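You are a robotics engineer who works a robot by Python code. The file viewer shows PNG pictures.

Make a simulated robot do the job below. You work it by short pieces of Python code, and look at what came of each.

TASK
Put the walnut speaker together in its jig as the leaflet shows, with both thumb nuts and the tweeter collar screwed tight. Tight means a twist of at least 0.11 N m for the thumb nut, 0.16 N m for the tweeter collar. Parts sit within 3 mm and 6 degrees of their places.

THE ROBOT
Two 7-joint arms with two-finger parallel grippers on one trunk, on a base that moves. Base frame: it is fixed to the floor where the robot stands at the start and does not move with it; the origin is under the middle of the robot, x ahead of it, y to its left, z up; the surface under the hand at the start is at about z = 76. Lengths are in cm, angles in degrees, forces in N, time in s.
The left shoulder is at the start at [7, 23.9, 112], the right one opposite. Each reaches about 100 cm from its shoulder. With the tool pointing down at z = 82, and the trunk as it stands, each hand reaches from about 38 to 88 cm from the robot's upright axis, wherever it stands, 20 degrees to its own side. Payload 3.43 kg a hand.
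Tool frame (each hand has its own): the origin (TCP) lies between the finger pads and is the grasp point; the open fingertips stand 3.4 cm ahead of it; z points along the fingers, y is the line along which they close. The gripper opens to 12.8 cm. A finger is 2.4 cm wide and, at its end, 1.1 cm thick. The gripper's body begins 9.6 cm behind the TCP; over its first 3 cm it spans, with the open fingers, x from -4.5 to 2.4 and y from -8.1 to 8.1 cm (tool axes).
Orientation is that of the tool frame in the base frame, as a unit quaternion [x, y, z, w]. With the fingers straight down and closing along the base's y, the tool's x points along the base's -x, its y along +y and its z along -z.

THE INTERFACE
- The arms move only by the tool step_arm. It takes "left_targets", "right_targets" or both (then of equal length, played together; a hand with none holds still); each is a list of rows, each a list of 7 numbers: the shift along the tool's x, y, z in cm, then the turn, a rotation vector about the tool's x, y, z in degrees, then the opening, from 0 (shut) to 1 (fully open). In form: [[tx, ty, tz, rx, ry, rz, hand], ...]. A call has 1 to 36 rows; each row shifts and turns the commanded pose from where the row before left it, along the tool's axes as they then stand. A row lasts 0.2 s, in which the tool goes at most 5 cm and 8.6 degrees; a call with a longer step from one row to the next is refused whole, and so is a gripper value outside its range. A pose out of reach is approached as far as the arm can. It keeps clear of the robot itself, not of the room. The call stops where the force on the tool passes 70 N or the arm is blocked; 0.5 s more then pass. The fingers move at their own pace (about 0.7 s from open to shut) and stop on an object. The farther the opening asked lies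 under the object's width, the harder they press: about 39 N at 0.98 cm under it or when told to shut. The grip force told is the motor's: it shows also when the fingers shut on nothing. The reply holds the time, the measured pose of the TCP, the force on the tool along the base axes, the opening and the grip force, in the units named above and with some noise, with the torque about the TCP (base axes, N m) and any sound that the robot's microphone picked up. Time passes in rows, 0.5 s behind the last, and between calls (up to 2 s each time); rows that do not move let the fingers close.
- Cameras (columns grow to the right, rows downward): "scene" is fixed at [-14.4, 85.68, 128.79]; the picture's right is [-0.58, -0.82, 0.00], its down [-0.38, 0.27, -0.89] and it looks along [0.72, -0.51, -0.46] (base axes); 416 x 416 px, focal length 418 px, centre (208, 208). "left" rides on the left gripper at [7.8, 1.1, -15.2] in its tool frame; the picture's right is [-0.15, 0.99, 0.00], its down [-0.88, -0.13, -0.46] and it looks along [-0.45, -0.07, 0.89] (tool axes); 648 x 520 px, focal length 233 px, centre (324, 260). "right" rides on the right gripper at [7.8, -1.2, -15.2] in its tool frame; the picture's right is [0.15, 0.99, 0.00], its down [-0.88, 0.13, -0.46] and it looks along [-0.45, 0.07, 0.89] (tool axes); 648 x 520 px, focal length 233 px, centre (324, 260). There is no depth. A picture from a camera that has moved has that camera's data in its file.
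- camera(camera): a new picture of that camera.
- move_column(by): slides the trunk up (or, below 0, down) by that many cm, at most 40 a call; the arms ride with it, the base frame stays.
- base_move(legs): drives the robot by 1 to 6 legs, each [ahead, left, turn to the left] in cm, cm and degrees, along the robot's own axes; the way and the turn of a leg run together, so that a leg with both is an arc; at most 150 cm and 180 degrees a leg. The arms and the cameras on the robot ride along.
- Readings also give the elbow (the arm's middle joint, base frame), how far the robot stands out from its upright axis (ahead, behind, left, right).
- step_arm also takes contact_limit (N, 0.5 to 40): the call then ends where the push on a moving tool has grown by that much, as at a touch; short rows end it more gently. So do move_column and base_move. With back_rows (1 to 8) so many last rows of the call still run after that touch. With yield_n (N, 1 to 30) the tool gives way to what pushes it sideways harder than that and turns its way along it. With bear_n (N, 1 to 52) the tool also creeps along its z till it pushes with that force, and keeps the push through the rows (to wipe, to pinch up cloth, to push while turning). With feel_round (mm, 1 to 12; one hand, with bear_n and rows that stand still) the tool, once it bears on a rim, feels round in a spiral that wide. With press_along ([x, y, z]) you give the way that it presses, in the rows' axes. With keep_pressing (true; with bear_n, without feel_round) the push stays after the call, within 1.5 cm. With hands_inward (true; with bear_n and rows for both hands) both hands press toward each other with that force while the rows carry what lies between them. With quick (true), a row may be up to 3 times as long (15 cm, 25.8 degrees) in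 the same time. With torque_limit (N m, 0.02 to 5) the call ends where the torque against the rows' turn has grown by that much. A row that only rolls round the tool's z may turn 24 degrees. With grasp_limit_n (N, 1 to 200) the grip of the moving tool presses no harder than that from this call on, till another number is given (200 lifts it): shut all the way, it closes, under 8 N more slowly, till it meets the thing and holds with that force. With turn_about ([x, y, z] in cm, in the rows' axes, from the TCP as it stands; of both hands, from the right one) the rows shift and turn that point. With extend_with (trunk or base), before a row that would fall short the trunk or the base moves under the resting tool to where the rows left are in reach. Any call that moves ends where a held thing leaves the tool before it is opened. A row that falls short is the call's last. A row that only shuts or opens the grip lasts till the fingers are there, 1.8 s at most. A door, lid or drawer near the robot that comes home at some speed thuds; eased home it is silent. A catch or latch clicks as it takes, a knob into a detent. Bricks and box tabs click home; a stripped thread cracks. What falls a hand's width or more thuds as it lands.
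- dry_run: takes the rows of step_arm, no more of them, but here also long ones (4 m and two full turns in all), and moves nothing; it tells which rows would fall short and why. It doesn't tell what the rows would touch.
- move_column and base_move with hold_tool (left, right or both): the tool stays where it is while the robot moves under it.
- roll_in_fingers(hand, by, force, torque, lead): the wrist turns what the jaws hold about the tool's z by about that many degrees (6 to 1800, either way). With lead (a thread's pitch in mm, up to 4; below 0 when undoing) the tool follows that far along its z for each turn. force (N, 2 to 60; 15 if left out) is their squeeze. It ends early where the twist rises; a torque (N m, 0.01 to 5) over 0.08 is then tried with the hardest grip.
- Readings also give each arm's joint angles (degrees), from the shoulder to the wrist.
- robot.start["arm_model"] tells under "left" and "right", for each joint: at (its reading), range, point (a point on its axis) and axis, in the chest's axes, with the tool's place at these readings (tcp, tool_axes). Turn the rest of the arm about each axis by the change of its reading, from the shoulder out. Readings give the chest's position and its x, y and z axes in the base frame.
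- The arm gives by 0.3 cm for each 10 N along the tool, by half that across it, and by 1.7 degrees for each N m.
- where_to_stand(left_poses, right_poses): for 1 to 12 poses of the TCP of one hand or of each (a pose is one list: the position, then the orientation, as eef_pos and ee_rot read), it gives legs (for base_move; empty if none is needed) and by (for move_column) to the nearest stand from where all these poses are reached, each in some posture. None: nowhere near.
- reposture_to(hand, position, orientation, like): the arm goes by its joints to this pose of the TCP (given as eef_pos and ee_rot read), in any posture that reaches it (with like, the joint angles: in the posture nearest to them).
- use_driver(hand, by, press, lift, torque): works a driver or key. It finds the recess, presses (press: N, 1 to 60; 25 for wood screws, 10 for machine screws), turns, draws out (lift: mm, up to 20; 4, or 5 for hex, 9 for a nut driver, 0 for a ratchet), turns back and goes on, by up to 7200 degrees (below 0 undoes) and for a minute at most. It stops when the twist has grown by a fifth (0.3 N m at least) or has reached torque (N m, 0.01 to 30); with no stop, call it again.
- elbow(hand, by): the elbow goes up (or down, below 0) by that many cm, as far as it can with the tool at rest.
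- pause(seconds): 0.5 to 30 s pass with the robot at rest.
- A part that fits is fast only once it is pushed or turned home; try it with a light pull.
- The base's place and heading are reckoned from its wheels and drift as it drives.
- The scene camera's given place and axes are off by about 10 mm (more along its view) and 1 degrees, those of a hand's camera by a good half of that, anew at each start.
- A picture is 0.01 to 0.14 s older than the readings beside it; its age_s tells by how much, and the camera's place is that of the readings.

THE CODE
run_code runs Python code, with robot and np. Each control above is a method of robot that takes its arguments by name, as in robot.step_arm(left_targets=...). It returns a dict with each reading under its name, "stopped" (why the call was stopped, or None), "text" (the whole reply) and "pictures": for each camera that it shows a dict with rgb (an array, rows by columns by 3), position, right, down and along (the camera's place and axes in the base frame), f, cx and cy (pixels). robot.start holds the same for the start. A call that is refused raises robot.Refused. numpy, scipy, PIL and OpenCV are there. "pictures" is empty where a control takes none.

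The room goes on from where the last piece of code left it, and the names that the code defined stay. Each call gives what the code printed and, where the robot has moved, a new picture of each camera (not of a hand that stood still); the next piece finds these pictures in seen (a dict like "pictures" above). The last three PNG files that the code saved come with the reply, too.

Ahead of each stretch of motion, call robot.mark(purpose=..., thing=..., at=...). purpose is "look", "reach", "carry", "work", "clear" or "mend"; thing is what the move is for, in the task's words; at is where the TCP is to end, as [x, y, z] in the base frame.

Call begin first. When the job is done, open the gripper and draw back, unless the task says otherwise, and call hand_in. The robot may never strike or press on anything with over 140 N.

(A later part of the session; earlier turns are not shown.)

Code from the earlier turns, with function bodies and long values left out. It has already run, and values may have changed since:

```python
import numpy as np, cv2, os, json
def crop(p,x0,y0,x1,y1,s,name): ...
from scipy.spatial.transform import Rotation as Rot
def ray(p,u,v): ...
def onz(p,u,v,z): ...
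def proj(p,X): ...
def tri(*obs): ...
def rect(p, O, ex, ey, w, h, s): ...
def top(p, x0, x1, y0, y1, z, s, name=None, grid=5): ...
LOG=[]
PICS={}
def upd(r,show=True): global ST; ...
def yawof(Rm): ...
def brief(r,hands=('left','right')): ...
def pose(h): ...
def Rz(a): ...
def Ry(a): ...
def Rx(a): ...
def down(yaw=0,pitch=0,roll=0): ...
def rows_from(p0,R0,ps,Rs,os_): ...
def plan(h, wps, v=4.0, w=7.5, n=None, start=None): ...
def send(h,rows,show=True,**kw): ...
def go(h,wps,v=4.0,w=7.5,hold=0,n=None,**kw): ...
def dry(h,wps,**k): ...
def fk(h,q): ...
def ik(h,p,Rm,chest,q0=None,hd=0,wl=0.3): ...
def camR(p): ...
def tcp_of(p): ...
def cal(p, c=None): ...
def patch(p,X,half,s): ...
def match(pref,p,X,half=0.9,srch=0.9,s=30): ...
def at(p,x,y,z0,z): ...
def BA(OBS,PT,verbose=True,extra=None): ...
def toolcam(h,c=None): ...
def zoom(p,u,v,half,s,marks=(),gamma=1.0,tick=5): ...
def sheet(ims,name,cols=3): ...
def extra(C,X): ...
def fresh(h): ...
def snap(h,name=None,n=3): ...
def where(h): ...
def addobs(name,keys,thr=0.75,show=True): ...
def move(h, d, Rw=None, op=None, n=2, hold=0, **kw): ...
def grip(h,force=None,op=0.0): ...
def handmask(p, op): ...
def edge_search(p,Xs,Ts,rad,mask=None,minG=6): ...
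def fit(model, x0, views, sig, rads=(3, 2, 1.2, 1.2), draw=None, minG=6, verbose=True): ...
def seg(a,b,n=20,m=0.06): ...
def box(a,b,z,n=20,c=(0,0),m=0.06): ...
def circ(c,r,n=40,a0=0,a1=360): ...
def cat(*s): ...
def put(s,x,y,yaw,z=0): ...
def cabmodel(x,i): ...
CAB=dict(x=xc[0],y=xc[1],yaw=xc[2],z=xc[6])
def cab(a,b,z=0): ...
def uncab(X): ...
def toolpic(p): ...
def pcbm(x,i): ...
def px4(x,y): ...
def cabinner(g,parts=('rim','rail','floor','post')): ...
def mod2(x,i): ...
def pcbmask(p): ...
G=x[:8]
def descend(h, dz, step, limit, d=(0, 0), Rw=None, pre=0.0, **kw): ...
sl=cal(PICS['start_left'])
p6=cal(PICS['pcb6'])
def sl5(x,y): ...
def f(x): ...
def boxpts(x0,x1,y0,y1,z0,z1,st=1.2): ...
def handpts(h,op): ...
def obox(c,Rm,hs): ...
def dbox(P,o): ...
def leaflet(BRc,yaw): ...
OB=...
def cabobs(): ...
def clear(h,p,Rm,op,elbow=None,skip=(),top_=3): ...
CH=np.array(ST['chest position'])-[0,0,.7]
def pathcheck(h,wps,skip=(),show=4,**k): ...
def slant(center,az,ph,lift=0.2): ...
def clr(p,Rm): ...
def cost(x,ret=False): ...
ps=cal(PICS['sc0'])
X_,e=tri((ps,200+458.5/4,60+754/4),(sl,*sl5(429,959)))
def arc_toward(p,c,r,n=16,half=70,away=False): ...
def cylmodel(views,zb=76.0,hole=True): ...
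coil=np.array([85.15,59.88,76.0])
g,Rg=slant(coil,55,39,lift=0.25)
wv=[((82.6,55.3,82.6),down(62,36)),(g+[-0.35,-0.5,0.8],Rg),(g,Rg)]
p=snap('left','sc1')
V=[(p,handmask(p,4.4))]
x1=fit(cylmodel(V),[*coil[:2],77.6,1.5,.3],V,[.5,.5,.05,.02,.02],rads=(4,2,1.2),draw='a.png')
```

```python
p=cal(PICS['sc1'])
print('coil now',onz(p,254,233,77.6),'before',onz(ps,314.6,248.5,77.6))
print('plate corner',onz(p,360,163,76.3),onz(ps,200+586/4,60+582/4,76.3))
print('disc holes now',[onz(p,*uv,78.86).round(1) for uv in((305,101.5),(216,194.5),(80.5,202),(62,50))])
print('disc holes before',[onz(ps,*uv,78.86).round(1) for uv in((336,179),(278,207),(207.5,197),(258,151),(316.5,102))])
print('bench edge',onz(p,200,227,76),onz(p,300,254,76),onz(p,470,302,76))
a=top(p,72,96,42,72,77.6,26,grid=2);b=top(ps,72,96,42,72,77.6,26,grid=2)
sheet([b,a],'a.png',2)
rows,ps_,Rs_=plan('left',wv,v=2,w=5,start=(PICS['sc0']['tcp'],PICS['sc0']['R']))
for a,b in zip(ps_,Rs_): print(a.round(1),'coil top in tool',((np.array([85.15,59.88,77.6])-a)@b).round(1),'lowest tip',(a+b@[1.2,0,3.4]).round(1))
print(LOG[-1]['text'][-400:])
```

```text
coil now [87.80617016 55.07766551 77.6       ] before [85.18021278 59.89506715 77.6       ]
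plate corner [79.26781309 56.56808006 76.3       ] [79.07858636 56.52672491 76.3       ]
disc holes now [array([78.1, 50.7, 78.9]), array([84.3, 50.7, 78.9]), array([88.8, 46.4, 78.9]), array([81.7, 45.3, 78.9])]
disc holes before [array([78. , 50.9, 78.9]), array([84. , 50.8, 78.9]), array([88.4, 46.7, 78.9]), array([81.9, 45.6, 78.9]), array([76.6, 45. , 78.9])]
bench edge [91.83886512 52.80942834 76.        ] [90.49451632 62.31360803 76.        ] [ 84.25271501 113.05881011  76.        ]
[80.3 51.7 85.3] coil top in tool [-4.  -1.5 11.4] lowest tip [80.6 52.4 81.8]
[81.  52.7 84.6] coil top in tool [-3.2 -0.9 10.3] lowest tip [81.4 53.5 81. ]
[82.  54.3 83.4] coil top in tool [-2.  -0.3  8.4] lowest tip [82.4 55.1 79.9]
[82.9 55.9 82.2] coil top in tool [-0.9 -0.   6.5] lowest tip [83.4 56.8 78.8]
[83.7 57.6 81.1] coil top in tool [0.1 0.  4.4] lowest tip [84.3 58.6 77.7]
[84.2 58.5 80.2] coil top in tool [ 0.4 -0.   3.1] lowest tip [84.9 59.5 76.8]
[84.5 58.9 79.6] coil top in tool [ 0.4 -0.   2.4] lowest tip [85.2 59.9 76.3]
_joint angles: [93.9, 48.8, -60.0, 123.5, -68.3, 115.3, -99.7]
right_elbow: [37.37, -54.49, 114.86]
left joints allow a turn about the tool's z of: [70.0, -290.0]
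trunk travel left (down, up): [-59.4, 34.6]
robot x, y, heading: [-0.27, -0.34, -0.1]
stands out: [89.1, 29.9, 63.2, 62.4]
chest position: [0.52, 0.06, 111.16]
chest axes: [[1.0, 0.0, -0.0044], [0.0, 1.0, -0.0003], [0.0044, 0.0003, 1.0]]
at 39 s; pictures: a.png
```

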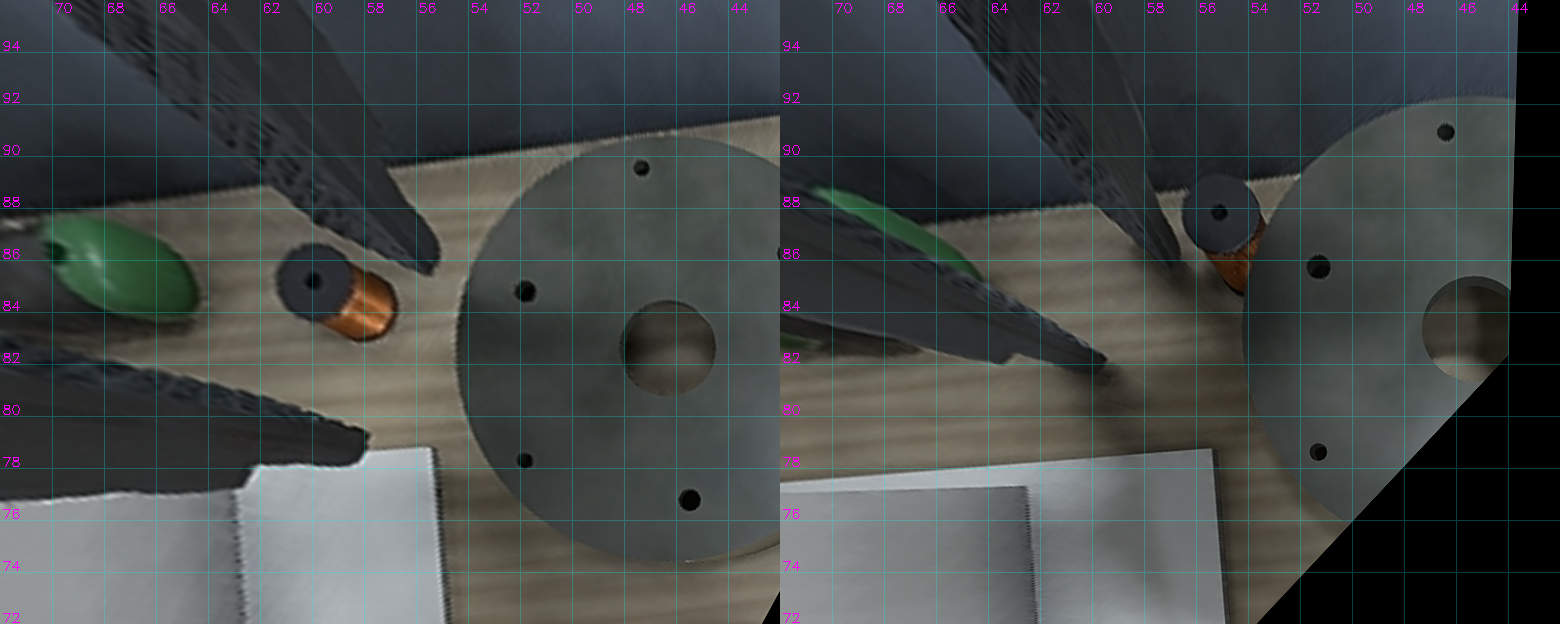

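```python
def handpts(h,op):
    s=1 if h=='left' else -1
    D={'body':np.vstack([boxpts(-2.6,2.6,-8.1,8.1,-12.6,-9.6),boxpts(-4.6,-2.4,-4,4,-16,-10)]),'body2':np.vstack([boxpts(-3,3,-7.3,7.3,-16,-12.6),boxpts(-4,4,-4,4,-20,-16)]),'cam':boxpts(4.5,10.3,s*1.1-2.4,s*1.1+2.4,-19,-13.6)}
    D['fing']=np.vstack([boxpts(-1.2,1.2,*sorted((t*op/2,t*(op/2+th))),z0,z1,.8) for t in(-1,1) for th,z0,z1 in((1.1,-1,3.4),(1.65,-9.6,-1))]);return D
_dbox=dbox
def dbox(P,o):
    if len(o)==4:   # upright cylinder: centre, radius, half height
        q=np.stack([np.linalg.norm(P[:,:2]-o[0][:2],axis=1)-o[1],np.abs(P[:,2]-o[0][2])-o[2]],1);return np.linalg.norm(np.maximum(q,0),axis=1)+np.minimum(q.max(1),0)
    return _dbox(P,o)
def ocyl(c,r,z0,z1): return (np.array([c[0],c[1],(z0+z1)/2]),r,(z1-z0)/2,None)
OB['disc']=ocyl((81.85,45.55),7.3,76,79)
p=snap('left','sc1')
V=[(p,handmask(p,4.4))]
x1=fit(lambda x,i:cat(circ((x[0],x[1],77.62),1.5,30),circ((x[0],x[1],77.62),.3,10)),[87.8,55.1],V,[.5,.5],rads=(2,1.2))
coil=np.array([x1[0],x1[1],76.]);OB['coil']=ocyl(coil,1.5,76,77.65)
for ph in(30,35,40):
  for az in(25,30,35,40,45):
    g,Rg=slant(coil,az,ph,.22);g=g-0.2*(Rz(az)@[1,0,0])
    q,e,el=ik('left',g,Rg,CH,wl=.02);print(ph,az,g.round(1),q,e,clear('left',g,Rg,4.2,el,skip=('coil',)))
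```

```text
fit [87.748, 55.047] n 40 med|e| 0.19
30 25 [87.  54.7 79.8] [  82.   36.  -94.   36. -103.   54. -148.] 0.0 [(0.7, 'fing', 'disc'), (1.4, 'fing', 'wall'), (1.8, 'forearm', 'kleaf')]
30 30 [87.  54.6 79.8] [  82.   35.  -95.   35. -105.   55. -142.] 0.0 [(0.9, 'fing', 'disc'), (1.2, 'fing', 'wall'), (2.9, 'forearm', 'kleaf')]
30 35 [87.  54.6 79.8] [  83.   33.  -95.   34. -106.   56. -137.] 0.0 [(1.0, 'fing', 'wall'), (1.1, 'fing', 'disc'), (3.5, 'body', 'wall')]
30 40 [87.1 54.5 79.8] [  83.   31.  -96.   31. -107.   58. -132.] 0.0 [(0.9, 'fing', 'wall'), (1.4, 'fing', 'disc'), (2.7, 'body', 'wall')]
30 45 [87.1 54.4 79.8] [  83.   28.  -96.   26. -108.   59. -129.] 0.0 [(0.7, 'fing', 'wall'), (1.6, 'fing', 'disc'), (2.0, 'body', 'wall')]
35 25 [86.7 54.6 79.7] [  82.   40.  -97.   47. -109.   49. -138.] 0.0 [(0.4, 'fing', 'disc'), (1.5, 'fing', 'wall'), (2.5, 'forearm', 'kleaf')]
35 30 [86.7 54.5 79.7] [  83.   39.  -98.   46. -112.   51. -131.] 0.0 [(0.6, 'fing', 'disc'), (1.3, 'fing', 'wall'), (3.6, 'forearm', 'kleaf')]
35 35 [86.8 54.4 79.7] [  83.   37.  -98.   44. -114.   53. -126.] 0.0 [(0.8, 'fing', 'disc'), (1.1, 'fing', 'wall'), (4.3, 'body2', 'kleaf')]
35 40 [86.9 54.3 79.7] [  83.   35.  -99.   42. -115.   56. -121.] 0.0 [(1.0, 'fing', 'disc'), (1.0, 'fing', 'wall'), (3.7, 'body', 'wall')]
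35 45 [86.9 54.2 79.7] [  83.   33.  -99.   39. -115.   58. -117.] 0.0 [(0.8, 'fing', 'wall'), (1.2, 'fing', 'disc'), (2.9, 'body', 'wall')]
40 25 [86.4 54.4 79.6] [  82.   43.  -99.   54. -118.   46. -128.] 0.0 [(0.1, 'fing', 'disc'), (1.7, 'fing', 'wall'), (3.1, 'body2', 'kleaf')]
40 30 [86.5 54.3 79.6] [  82.   41. -100.   53. -120.   49. -121.] 0.0 [(0.3, 'fing', 'disc'), (1.4, 'fing', 'wall'), (3.6, 'body2', 'kleaf')]
40 35 [86.5 54.2 79.6] [  83.   40. -100.   52. -122.   51. -116.] 0.0 [(0.5, 'fing', 'disc'), (1.2, 'fing', 'wall'), (4.3, 'body2', 'kleaf')]
40 40 [86.6 54.1 79.6] [  83.   38. -101.   49. -122.   54. -111.] 0.0 [(0.7, 'fing', 'disc'), (1.1, 'fing', 'wall'), (4.4, 'cam', 'disc')]
40 45 [86.7 54.  79.6] [  83.   35. -102.   46. -122.   57. -107.] 0.0 [(0.8, 'fing', 'disc'), (0.9, 'fing', 'wall'), (3.5, 'forearm', 'sleaf')]
at 39 s; pictures: none, as the robot has not moved
```

```python
g,Rg=slant(coil,35,30,.22);g=g-0.2*(Rz(35)@[1,0,0])
fresh('left')
wv=[((84.6,58.2,82.0),down(54,38),4.4),((85.7,56.2,83.2),down(45,34)),(g+[0,0,2.8],Rg,4.3)]
pathcheck('left',wv,show=8,v=1.5,w=5)
```

```text
7 rows; ik 0 [  85.   35.  -96.   38. -106.   59. -135.] every row is in reach
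    ((0.6, 'fing', 'coil'), 0, [85.0, 59.0, 80.0])
    ((1.0, 'fing', 'coil'), 1, [85.0, 58.0, 81.0])
    ((1.0, 'fing', 'wall'), 6, [87.0, 55.0, 83.0])
    ((1.2, 'fing', 'wall'), 5, [87.0, 55.0, 83.0])
    ((1.4, 'fing', 'wall'), 4, [86.0, 55.0, 83.0])
    ((1.5, 'fing', 'coil'), 2, [85.0, 58.0, 83.0])
    ((1.8, 'fing', 'wall'), 3, [86.0, 56.0, 83.0])
at 39 s; pictures: scene
```

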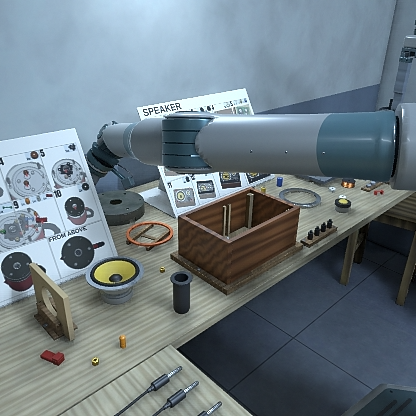

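```python
robot.mark(purpose='mend',thing='small coil',at=g.tolist())
wv[0]=((84.5,58.6,82.2),down(54,38),4.4)
r=go('left',wv,v=1.5,w=5,contact_limit=5)
p=snap('left','sc2');print(p['tcp'],g)
V=[(p,handmask(p,4.1))]
x1=fit(lambda x,i:cat(circ((x[0],x[1],77.62),1.5,30),circ((x[0],x[1],77.62),.3,10)),coil[:2],V,[.5,.5],rads=(4,2,1.2),draw='a.png')
crop(p,220,130,440,310,6,'b.png')
```

```text
t 42.4 stopped: None
  left [86.97, 54.55, 82.61] yaw 34.9 z [ 0.413  0.284 -0.865] F [0.3, -0.4, 0.1] T [0.01, -0.03, 0.01] open 4.33 grip 0.0 q [85.4, 36.2, -96.0, 40.0, -107.1, 58.6, -133.9]
[87.18793761 54.70415466 82.52110695] [87.04283353 54.55363465 79.76448637]
fit [87.822, 55.078] n 39 med|e| 0.21
at 42 s; pictures: scene, left, a.png, b.png
```

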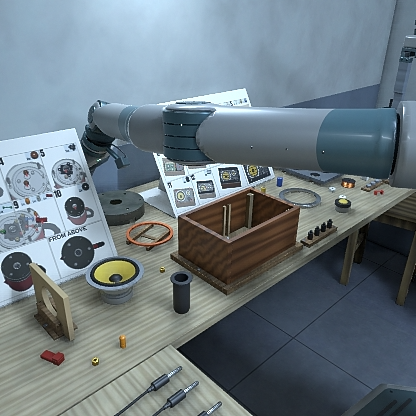

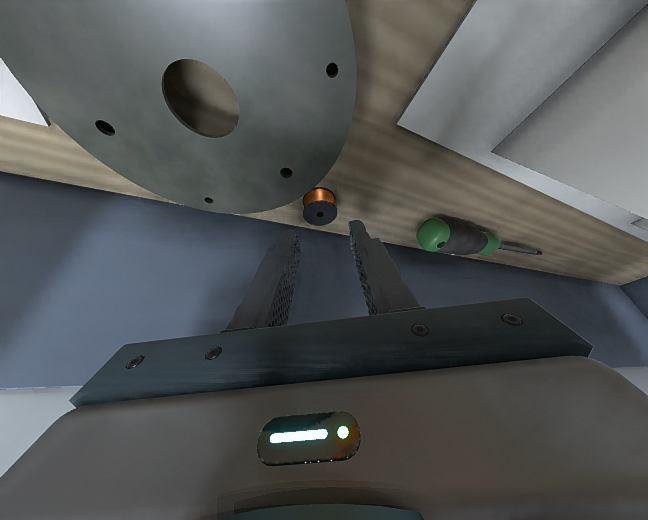

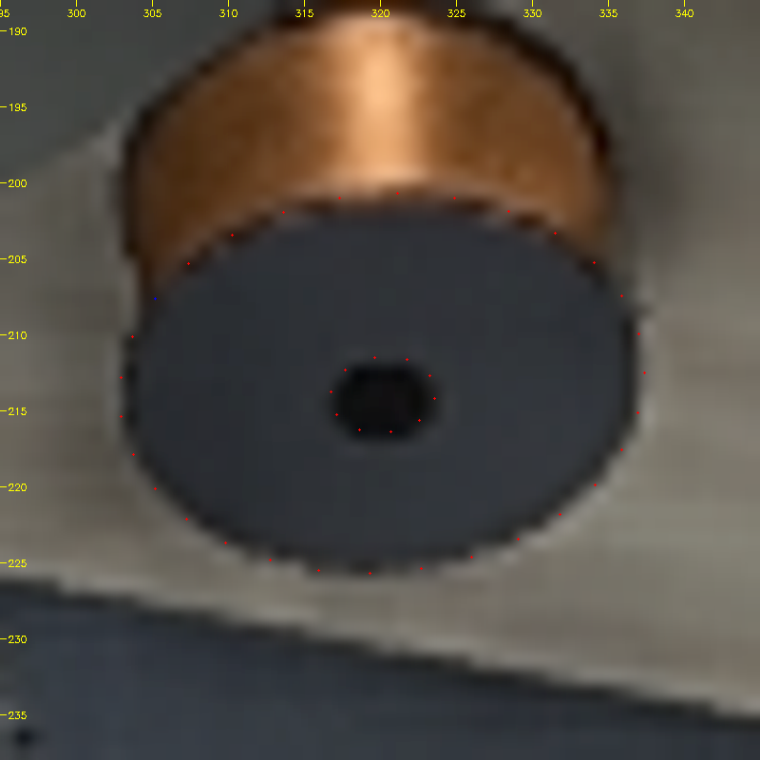

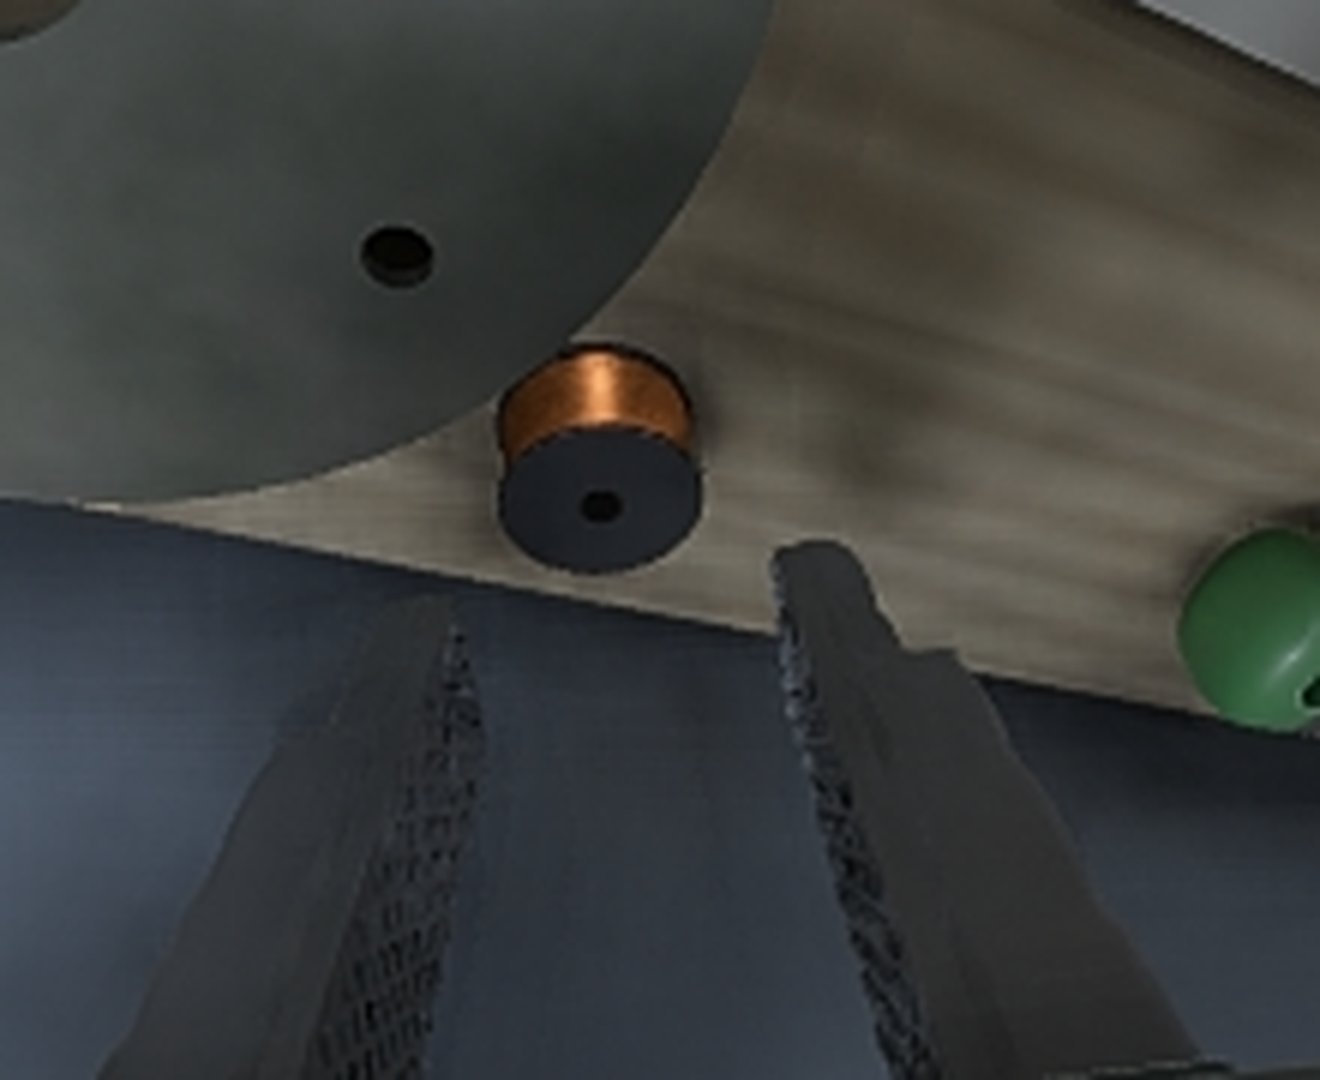

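```python
coil=np.array([x1[0],x1[1],76.]);g,Rg=slant(coil,35,30,.2);g=g-0.15*(Rz(35)@[1,0,0])
r=go('left',[(g,Rg)],v=0.5,contact_limit=5)
p=snap('left','sc3');print(p['tcp'],g)
V=[(p,handmask(p,4.1))]
x1=fit(lambda x,i:cat(circ((x[0],x[1],77.62),1.5,30),circ((x[0],x[1],77.62),.3,10)),coil[:2],V,[.5,.5],rads=(4,2,1.2),draw='a.png')
ct=(np.array([x1[0],x1[1],77.62])-p['tcp'])@p['R'];print('top in tool',ct)
if abs(ct[1])<.35 and not r['stopped'] and p['rgb'][int(proj(p,[*x1,77.62])[1]),int(proj(p,[*x1,77.62])[0])].max()<45:
    grip('left',25);p=snap('left','sc4')
crop(p,220,130,440,310,6,'b.png')
```

```text
t 44.5 stopped: None
  left [87.07, 54.4, 79.82] yaw 35.4 z [ 0.41   0.289 -0.865] F [-0.2, 0.7, -0.3] T [-0.01, 0.03, 0.0] open 4.33 grip 0.0 q [83.2, 35.0, -96.0, 37.7, -107.2, 56.6, -133.7]
[87.01924873 54.59977398 79.84027819] [87.15820017 54.61313358 79.74448637]
fit [87.694, 55.097] n 40 med|e| 0.23
top in tool [0.38715162 0.02343961 2.34149012]
t 45.5 stopped: None
  left [87.1, 54.41, 79.79] yaw 35.3 z [ 0.407  0.288 -0.867] F [0.0, 0.5, 0.6] T [-0.01, 0.0, 0.02] open 2.89 grip 22.1 q [83.2, 34.7, -95.9, 37.2, -106.9, 56.7, -134.1]
at 45 s; pictures: scene, left, a.png, b.png
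```

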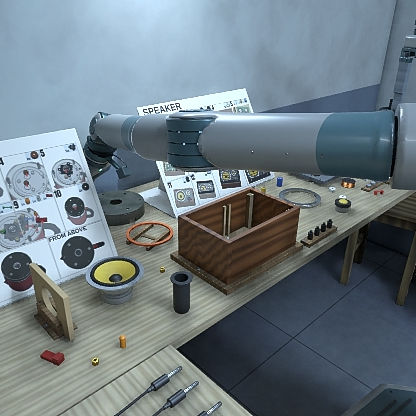

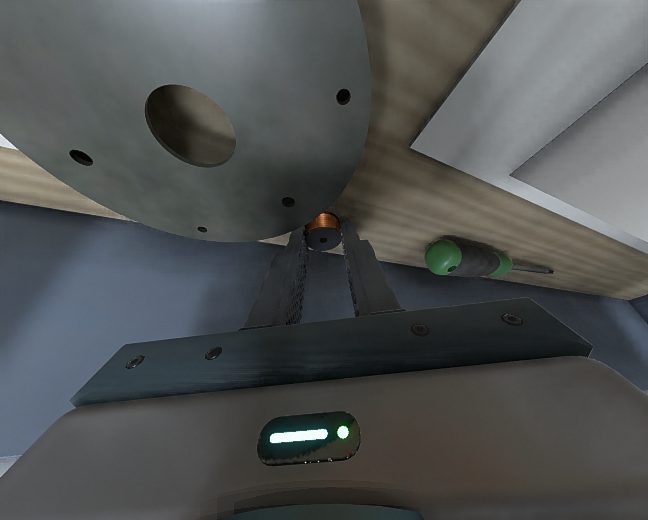

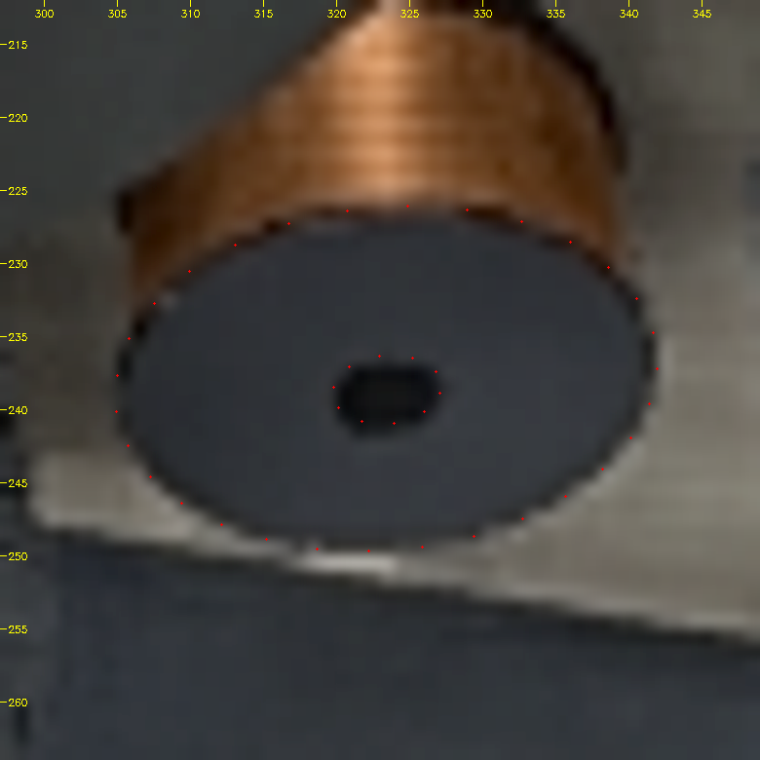

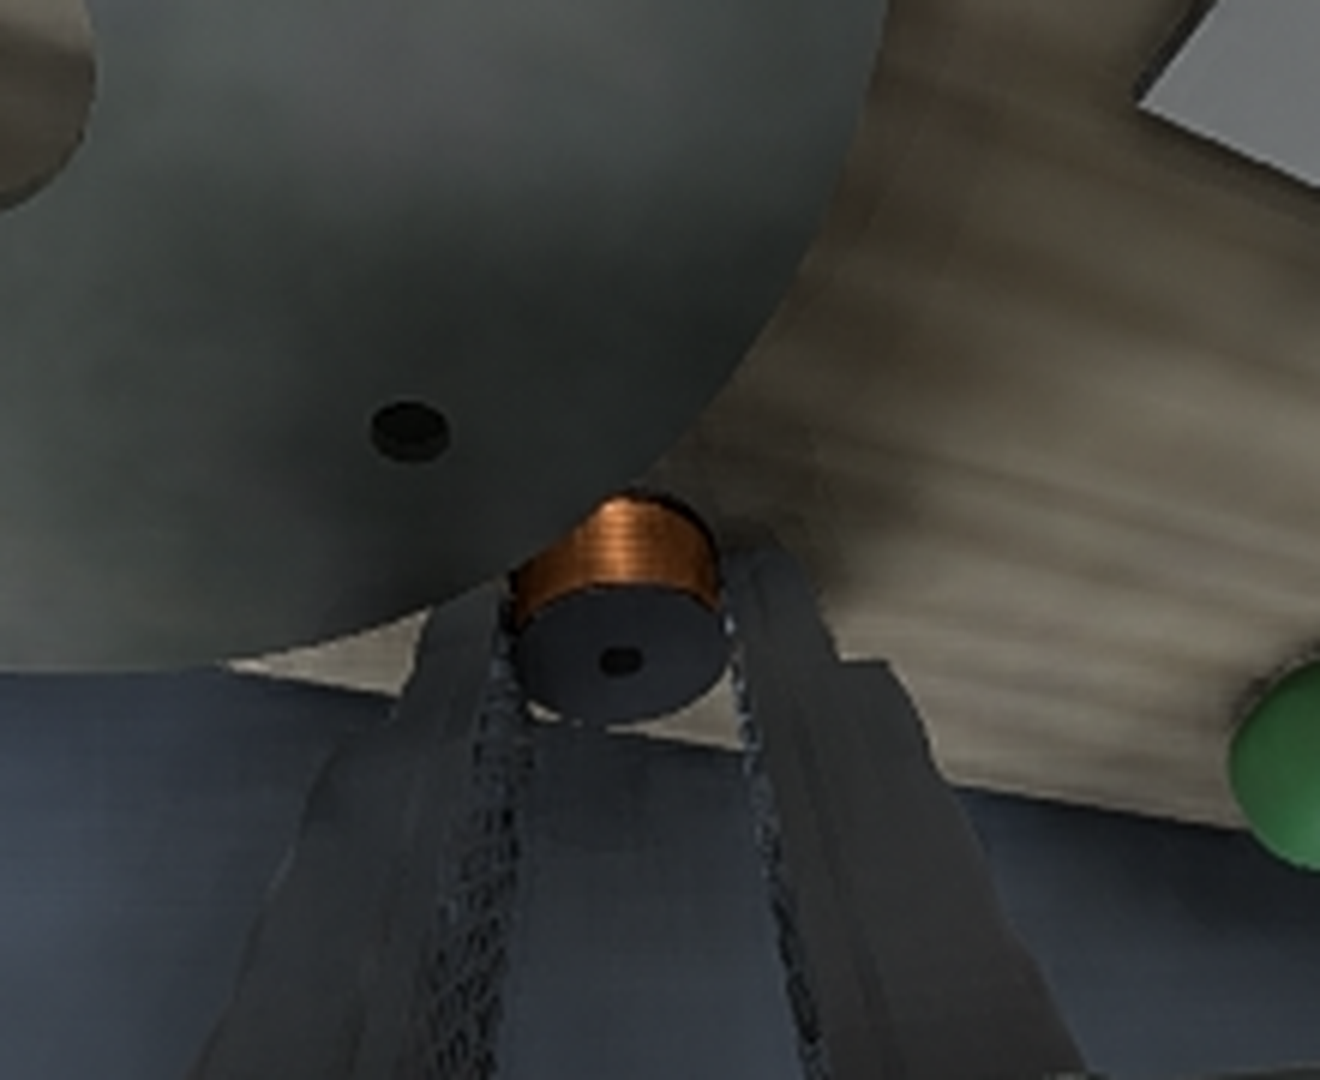

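```python
def cabfit(p,mask=None,parts=('rim','rail','floor','post'),draw=None,rads=(3,2,1.2,1.2),zsig=.15,c0=None):
    c0=[CAB['x'],CAB['y'],CAB['yaw'],CAB.get('dz',0)] if c0 is None else c0
    M=cabinner(G,parts);return fit(lambda x,i:put(M,*x),c0,[(p,mask)],[1,1,2,zsig],draw=draw,minG=4,rads=rads)
def incab(p,v):
    # the picture with its camera given in the cabinet's frame
    q=dict(p);Rm=Rz(-v[2]);q['position']=Rm@(p['position']-[v[0],v[1],v[3]])
    for k in('right','down','along'): q[k]=Rm@p[k]
    if 'tcp' in p: q['tcp']=Rm@(p['tcp']-[v[0],v[1],v[3]]);q['R']=Rm@p['R']
    return q
p8=cal(PICS['pcb8']);p9=cal(PICS['pcb9'])
c8=incab(p8,cabfit(p8,pcbmask(p8)));c9=incab(p9,cabfit(p9,handmask(p9,9.7)))
def board(x,i): return put(cat(box(4.594,5.045,x[3],20)),*x[:3])
xb=fit(board,[0,4.4,0,77.65],[(c8,handmask(c8,9.3)),(c9,handmask(c9,9.7))],[.3,.3,1,.3])
for z in(77.65,78.2,80.0):
    pass
a=top(c8,-5,5,-1,10,xb[3],70,grid=1);b=top(c9,-5,5,-1,10,xb[3],70,grid=1);sheet([a,b],'a.png',2)
ims=[]
for c in(c8,c9):
    for X_ in([1.85,1.9,79],[1.2,6.45,79]): ims.append(zoom(c,*proj(c,X_),14,14,gamma=.7))
sheet(ims,'b.png',4)
fresh('left');g=pose('left')[0];OB.pop('coil',None)
wv=[(g+[-0.2,-0.1,3.5],),((84,51.5,87),down(42,30)),((76,46.5,91),down(50,30)),((62,39,95),down(58,30)),((49.5,34,92),down(62,30))]
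pathcheck('left',wv,show=8,v=3)
```

```text
fit [47.524, 31.69, 7.633, -0.047] n 175 med|e| 0.16
fit [47.492, 31.614, 7.559, -0.005] n 337 med|e| 0.13
fit [-0.004, 4.401, -0.107, 77.577] n 145 med|e| 0.13
18 rows; ik 0 [ 115.   50. -118.  134. -102.   97.  -37.] every row is in reach
    ((1.4, 'body', 'sleaf'), 5, [79.0, 48.0, 90.0])
    ((1.6, 'body', 'sleaf'), 4, [82.0, 50.0, 89.0])
    ((1.9, 'fing', 'wall'), 0, [87.0, 55.0, 81.0])
    ((2.1, 'fing', 'wall'), 1, [87.0, 54.0, 83.0])
    ((2.3, 'body', 'kleaf'), 3, [84.0, 51.0, 87.0])
    ((2.3, 'body2', 'kleaf'), 2, [86.0, 53.0, 85.0])
    ((2.8, 'fing', 'cF'), 15, [52.0, 35.0, 93.0])
    ((2.9, 'body', 'sleaf'), 6, [77.0, 47.0, 91.0])
at 45 s; pictures: scene, a.png, b.png
```

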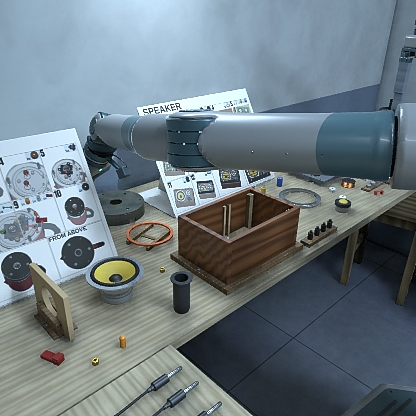

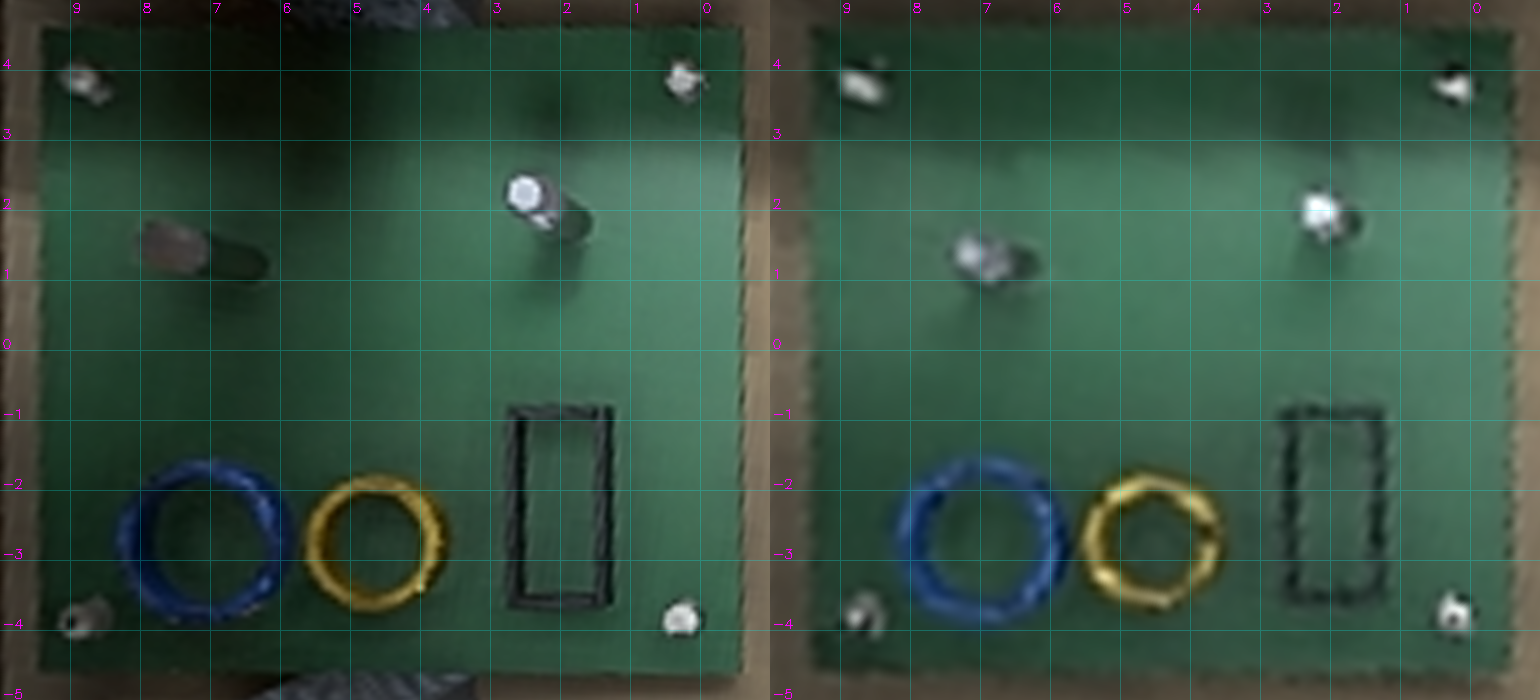

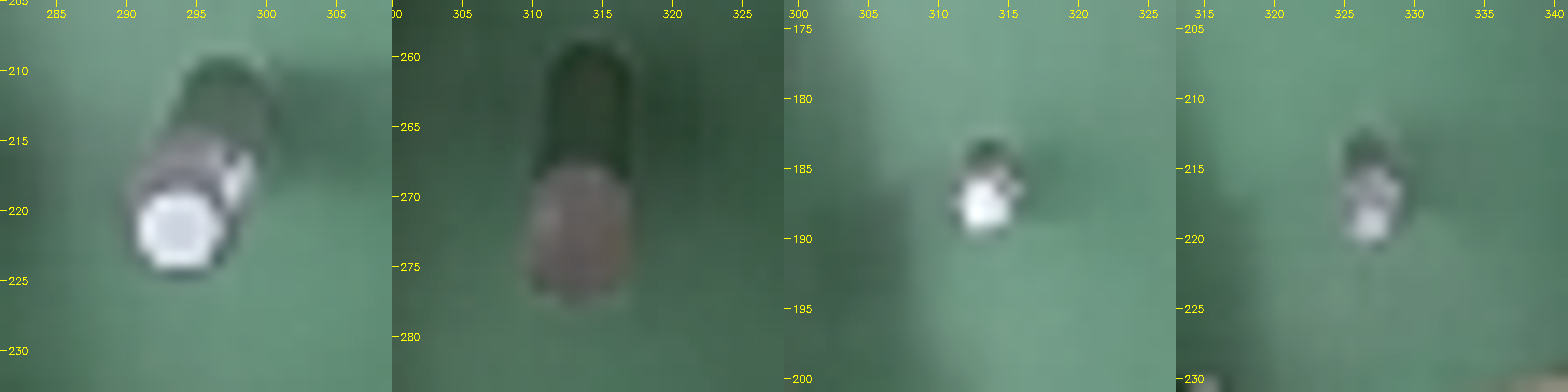

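```python
p=cal(PICS['sc4']);UPT=p['R'].T@[0,0,1.]
tp=toolpic(p)
def coilm(x,i,h=1.62,r=1.5):
    Rm=Rot.from_rotvec(np.radians([x[3],x[4],0])).as_matrix()@p['R'].T
    P_,T_=cat(circ((0,0,0),r,30),circ((0,0,0),.3,10));return P_@Rm.T+x[:3],T_@Rm.T
ct0=fit(coilm,[*ct,0,0],[(tp,handmask(tp,3.3))],[.15,.15,.05,1,1],rads=(2,1.2));cb=ct0[:3]-1.62*UPT;print('coil bottom in tool',cb,UPT)
Rp=Rz(27)@p['R'];tg=cab(1.8,1.8,77.6)-Rp@cb;print(tg)
robot.mark(purpose='carry',thing='small coil',at=tg.tolist())
wv=[(g+[-0.2,-0.1,3.5],),((84,51.8,87),down(42,30)),((76,47.4,91),down(50,30)),((62,39,95),down(58,30)),(tg+[1,0.5,12.5],Rp),(tg+[0,0,4.2],Rp)]
pathcheck('left',wv,show=4,v=3)
go('left',wv,v=3)
p=snap('left','sc5');v=cabfit(p,handmask(p,2.9),draw='b.png');c=incab(p,v)
crop(p,220,130,440,310,6,'a.png')
```

```text
fit [0.307, 0.012, 2.339, -0.12, -0.98] n 32 med|e| 0.17
coil bottom in tool [1.11520317 0.01731432 3.74285267] [-0.49883974 -0.00304103 -0.86668891]
[48.66433303 32.87240617 81.40024922]
22 rows; ik 0 [ 106.   48. -119.  135. -110.   96.  -30.] every row is in reach
    ((1.9, 'fing', 'wall'), 0, [87.0, 55.0, 81.0])
    ((2.0, 'body', 'sleaf'), 5, [80.0, 49.0, 89.0])
    ((2.0, 'fing', 'wall'), 1, [87.0, 54.0, 83.0])
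    ((2.2, 'body', 'kleaf'), 3, [84.0, 52.0, 87.0])
t 50.4 stopped: None
  left [48.25, 32.76, 85.54] yaw 62.1 z [ 0.235  0.444 -0.865] F [0.2, -0.2, -1.1] T [-0.01, -0.02, 0.0] open 2.89 grip 22.2 q [99.4, 48.9, -113.8, 135.6, -113.4, 100.0, -30.5]
fit [47.619, 31.707, 7.621, 0.085] n 222 med|e| 0.19
at 50 s; pictures: scene, left, b.png, a.png
```

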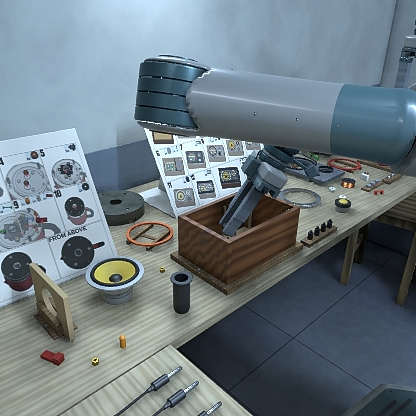

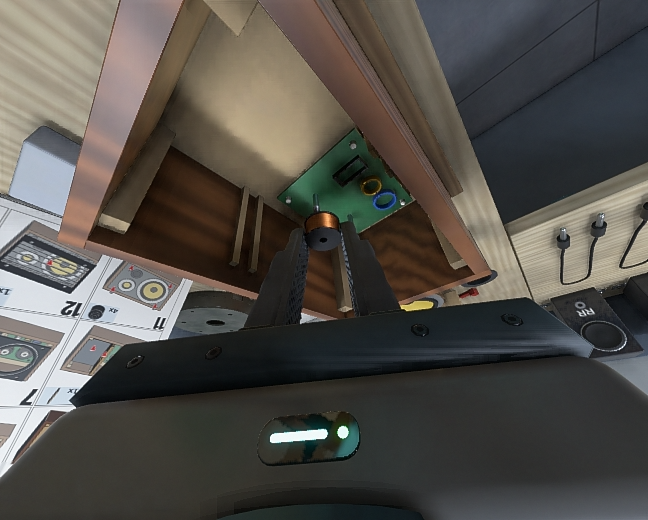

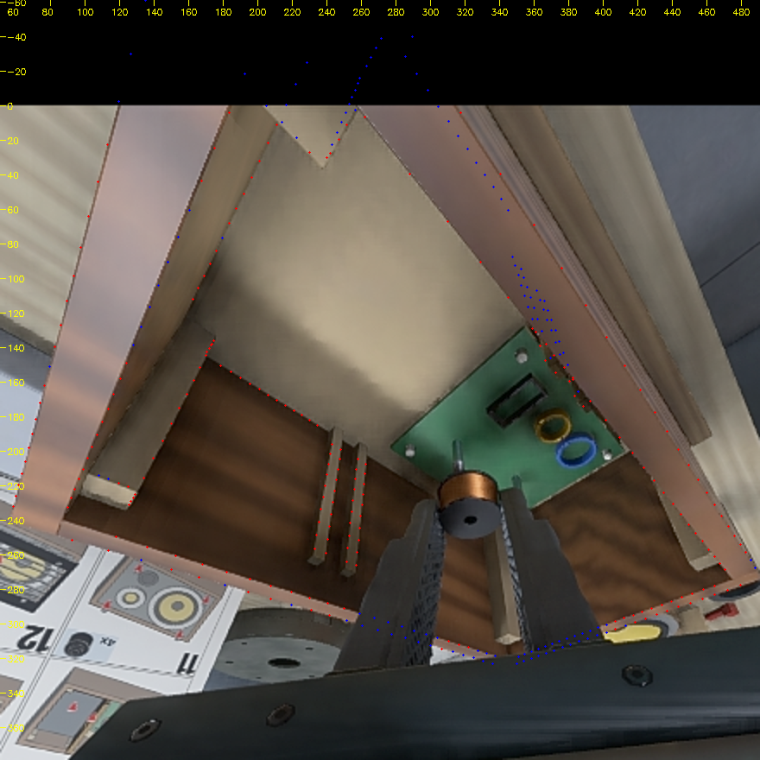

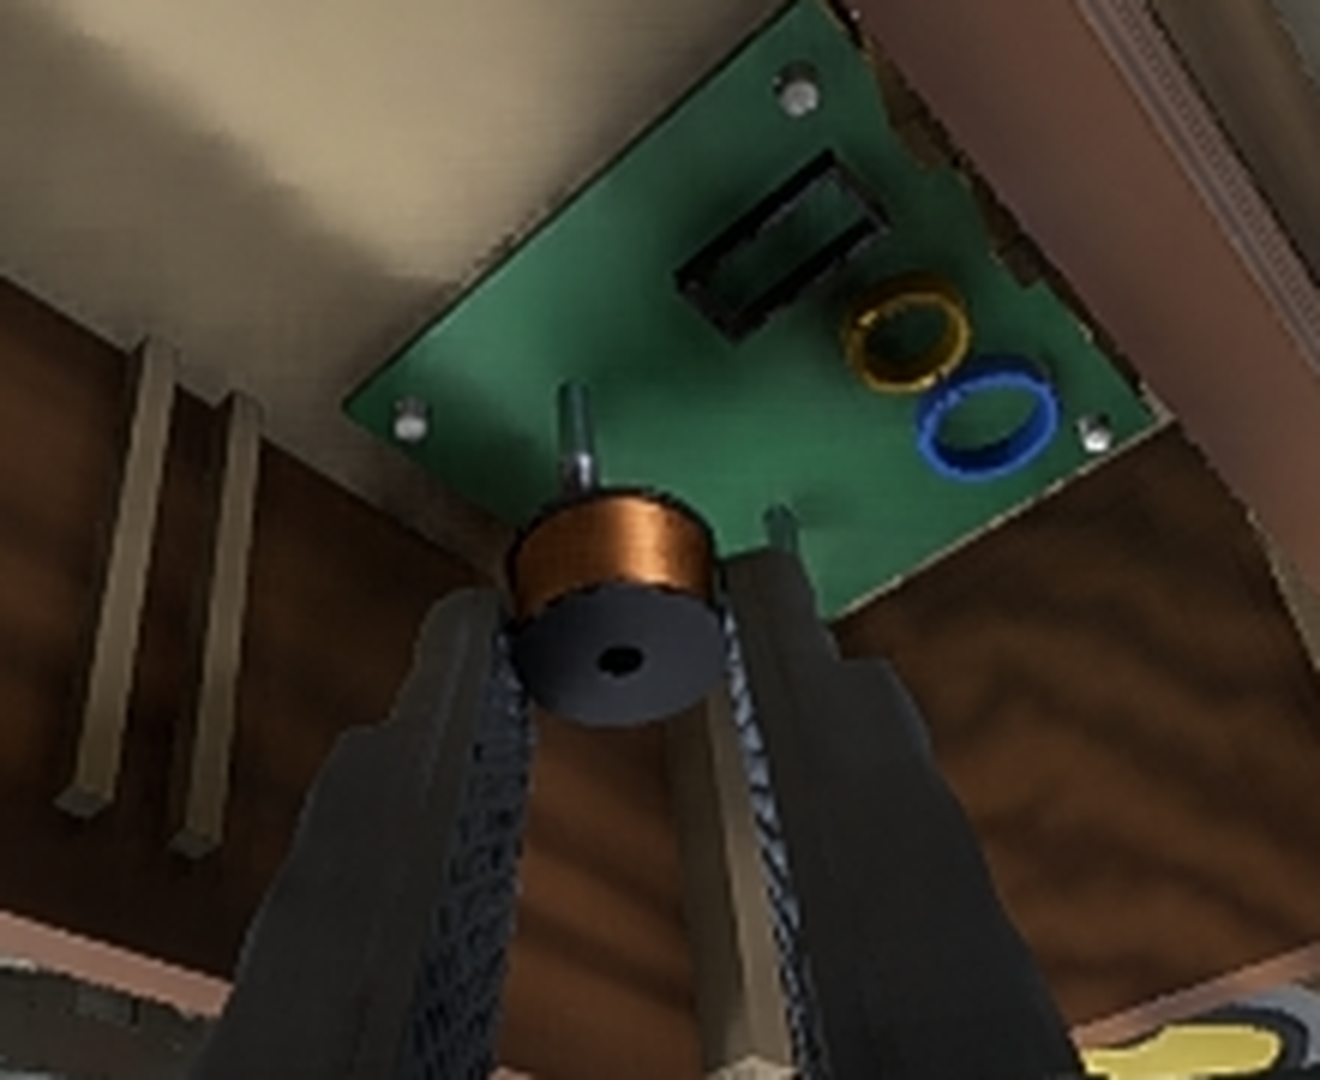

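```python
c5=c
def sil(p,cx,cy,r,z0,z1,n=8):
    d=np.array([cx,cy])-np.array(p['position'][:2]);D=np.linalg.norm(d);d/=D;t=np.array([-d[1],d[0]]);s=r/D;k=np.sqrt(1-s*s)
    return cat(*[seg((*(np.array([cx,cy])+r*(sg*k*t-s*d)),z0),(*(np.array([cx,cy])+r*(sg*k*t-s*d)),z1),n) for sg in(-1,1)])
V=[(c8,None),(c9,None),(c5,None)]
def studm(x,i):
    pp=V[i][0];return cat(sil(pp,x[0],x[1],x[2],77.6,79.2),arc_toward(pp,np.array([x[0],x[1],77.6]),x[2],6,60),*([circ((x[0],x[1],x[3]),x[4],10)] if i<2 else []))
xS=fit(studm,[1.8,1.8,.27,80,.21],V,[.2,.2,.05,.3,.05],rads=(1.5,1,1),draw='a.png',minG=4)
V=[(c8,None),(c9,None)]
xB=fit(studm,[1.2,6.45,.27,xS[3],.21],V,[.2,.2,.02,.02,.02],rads=(1.5,1,1),minG=4)
V=[(c5,handmask(c5,3.3))];t0=c5['tcp']+c5['R']@ct0[:3]
def cm(x,i): return cat(circ(x[:3],x[3],30),circ(x[:3],.3,10),arc_toward(c5,np.array([x[0],x[1],x[2]-x[4]]),x[3],16,60))
xk=fit(cm,[*t0,1.5,1.6],V,[.3,.3,.3,.01,.1],rads=(1.5,1,1),draw='b.png',minG=4);print(t0)
print(c5['position'],c5['R']@UPT)
```

```text
fit [1.802, 1.779, 0.235, 80.134, 0.187] n 82 med|e| 0.24
fit [1.204, 6.436, 0.27, 80.031, 0.183] n 58 med|e| 0.14
fit [1.485, 1.993, 83.144, 1.499, 1.524] n 43 med|e| 0.11
[ 1.38234316  1.87421765 83.21545864]
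[-7.98631492 -9.62322294 94.97005684] [-0.00165766 -0.0062258   0.99997925]
at 50 s; pictures: a.png, b.png
```

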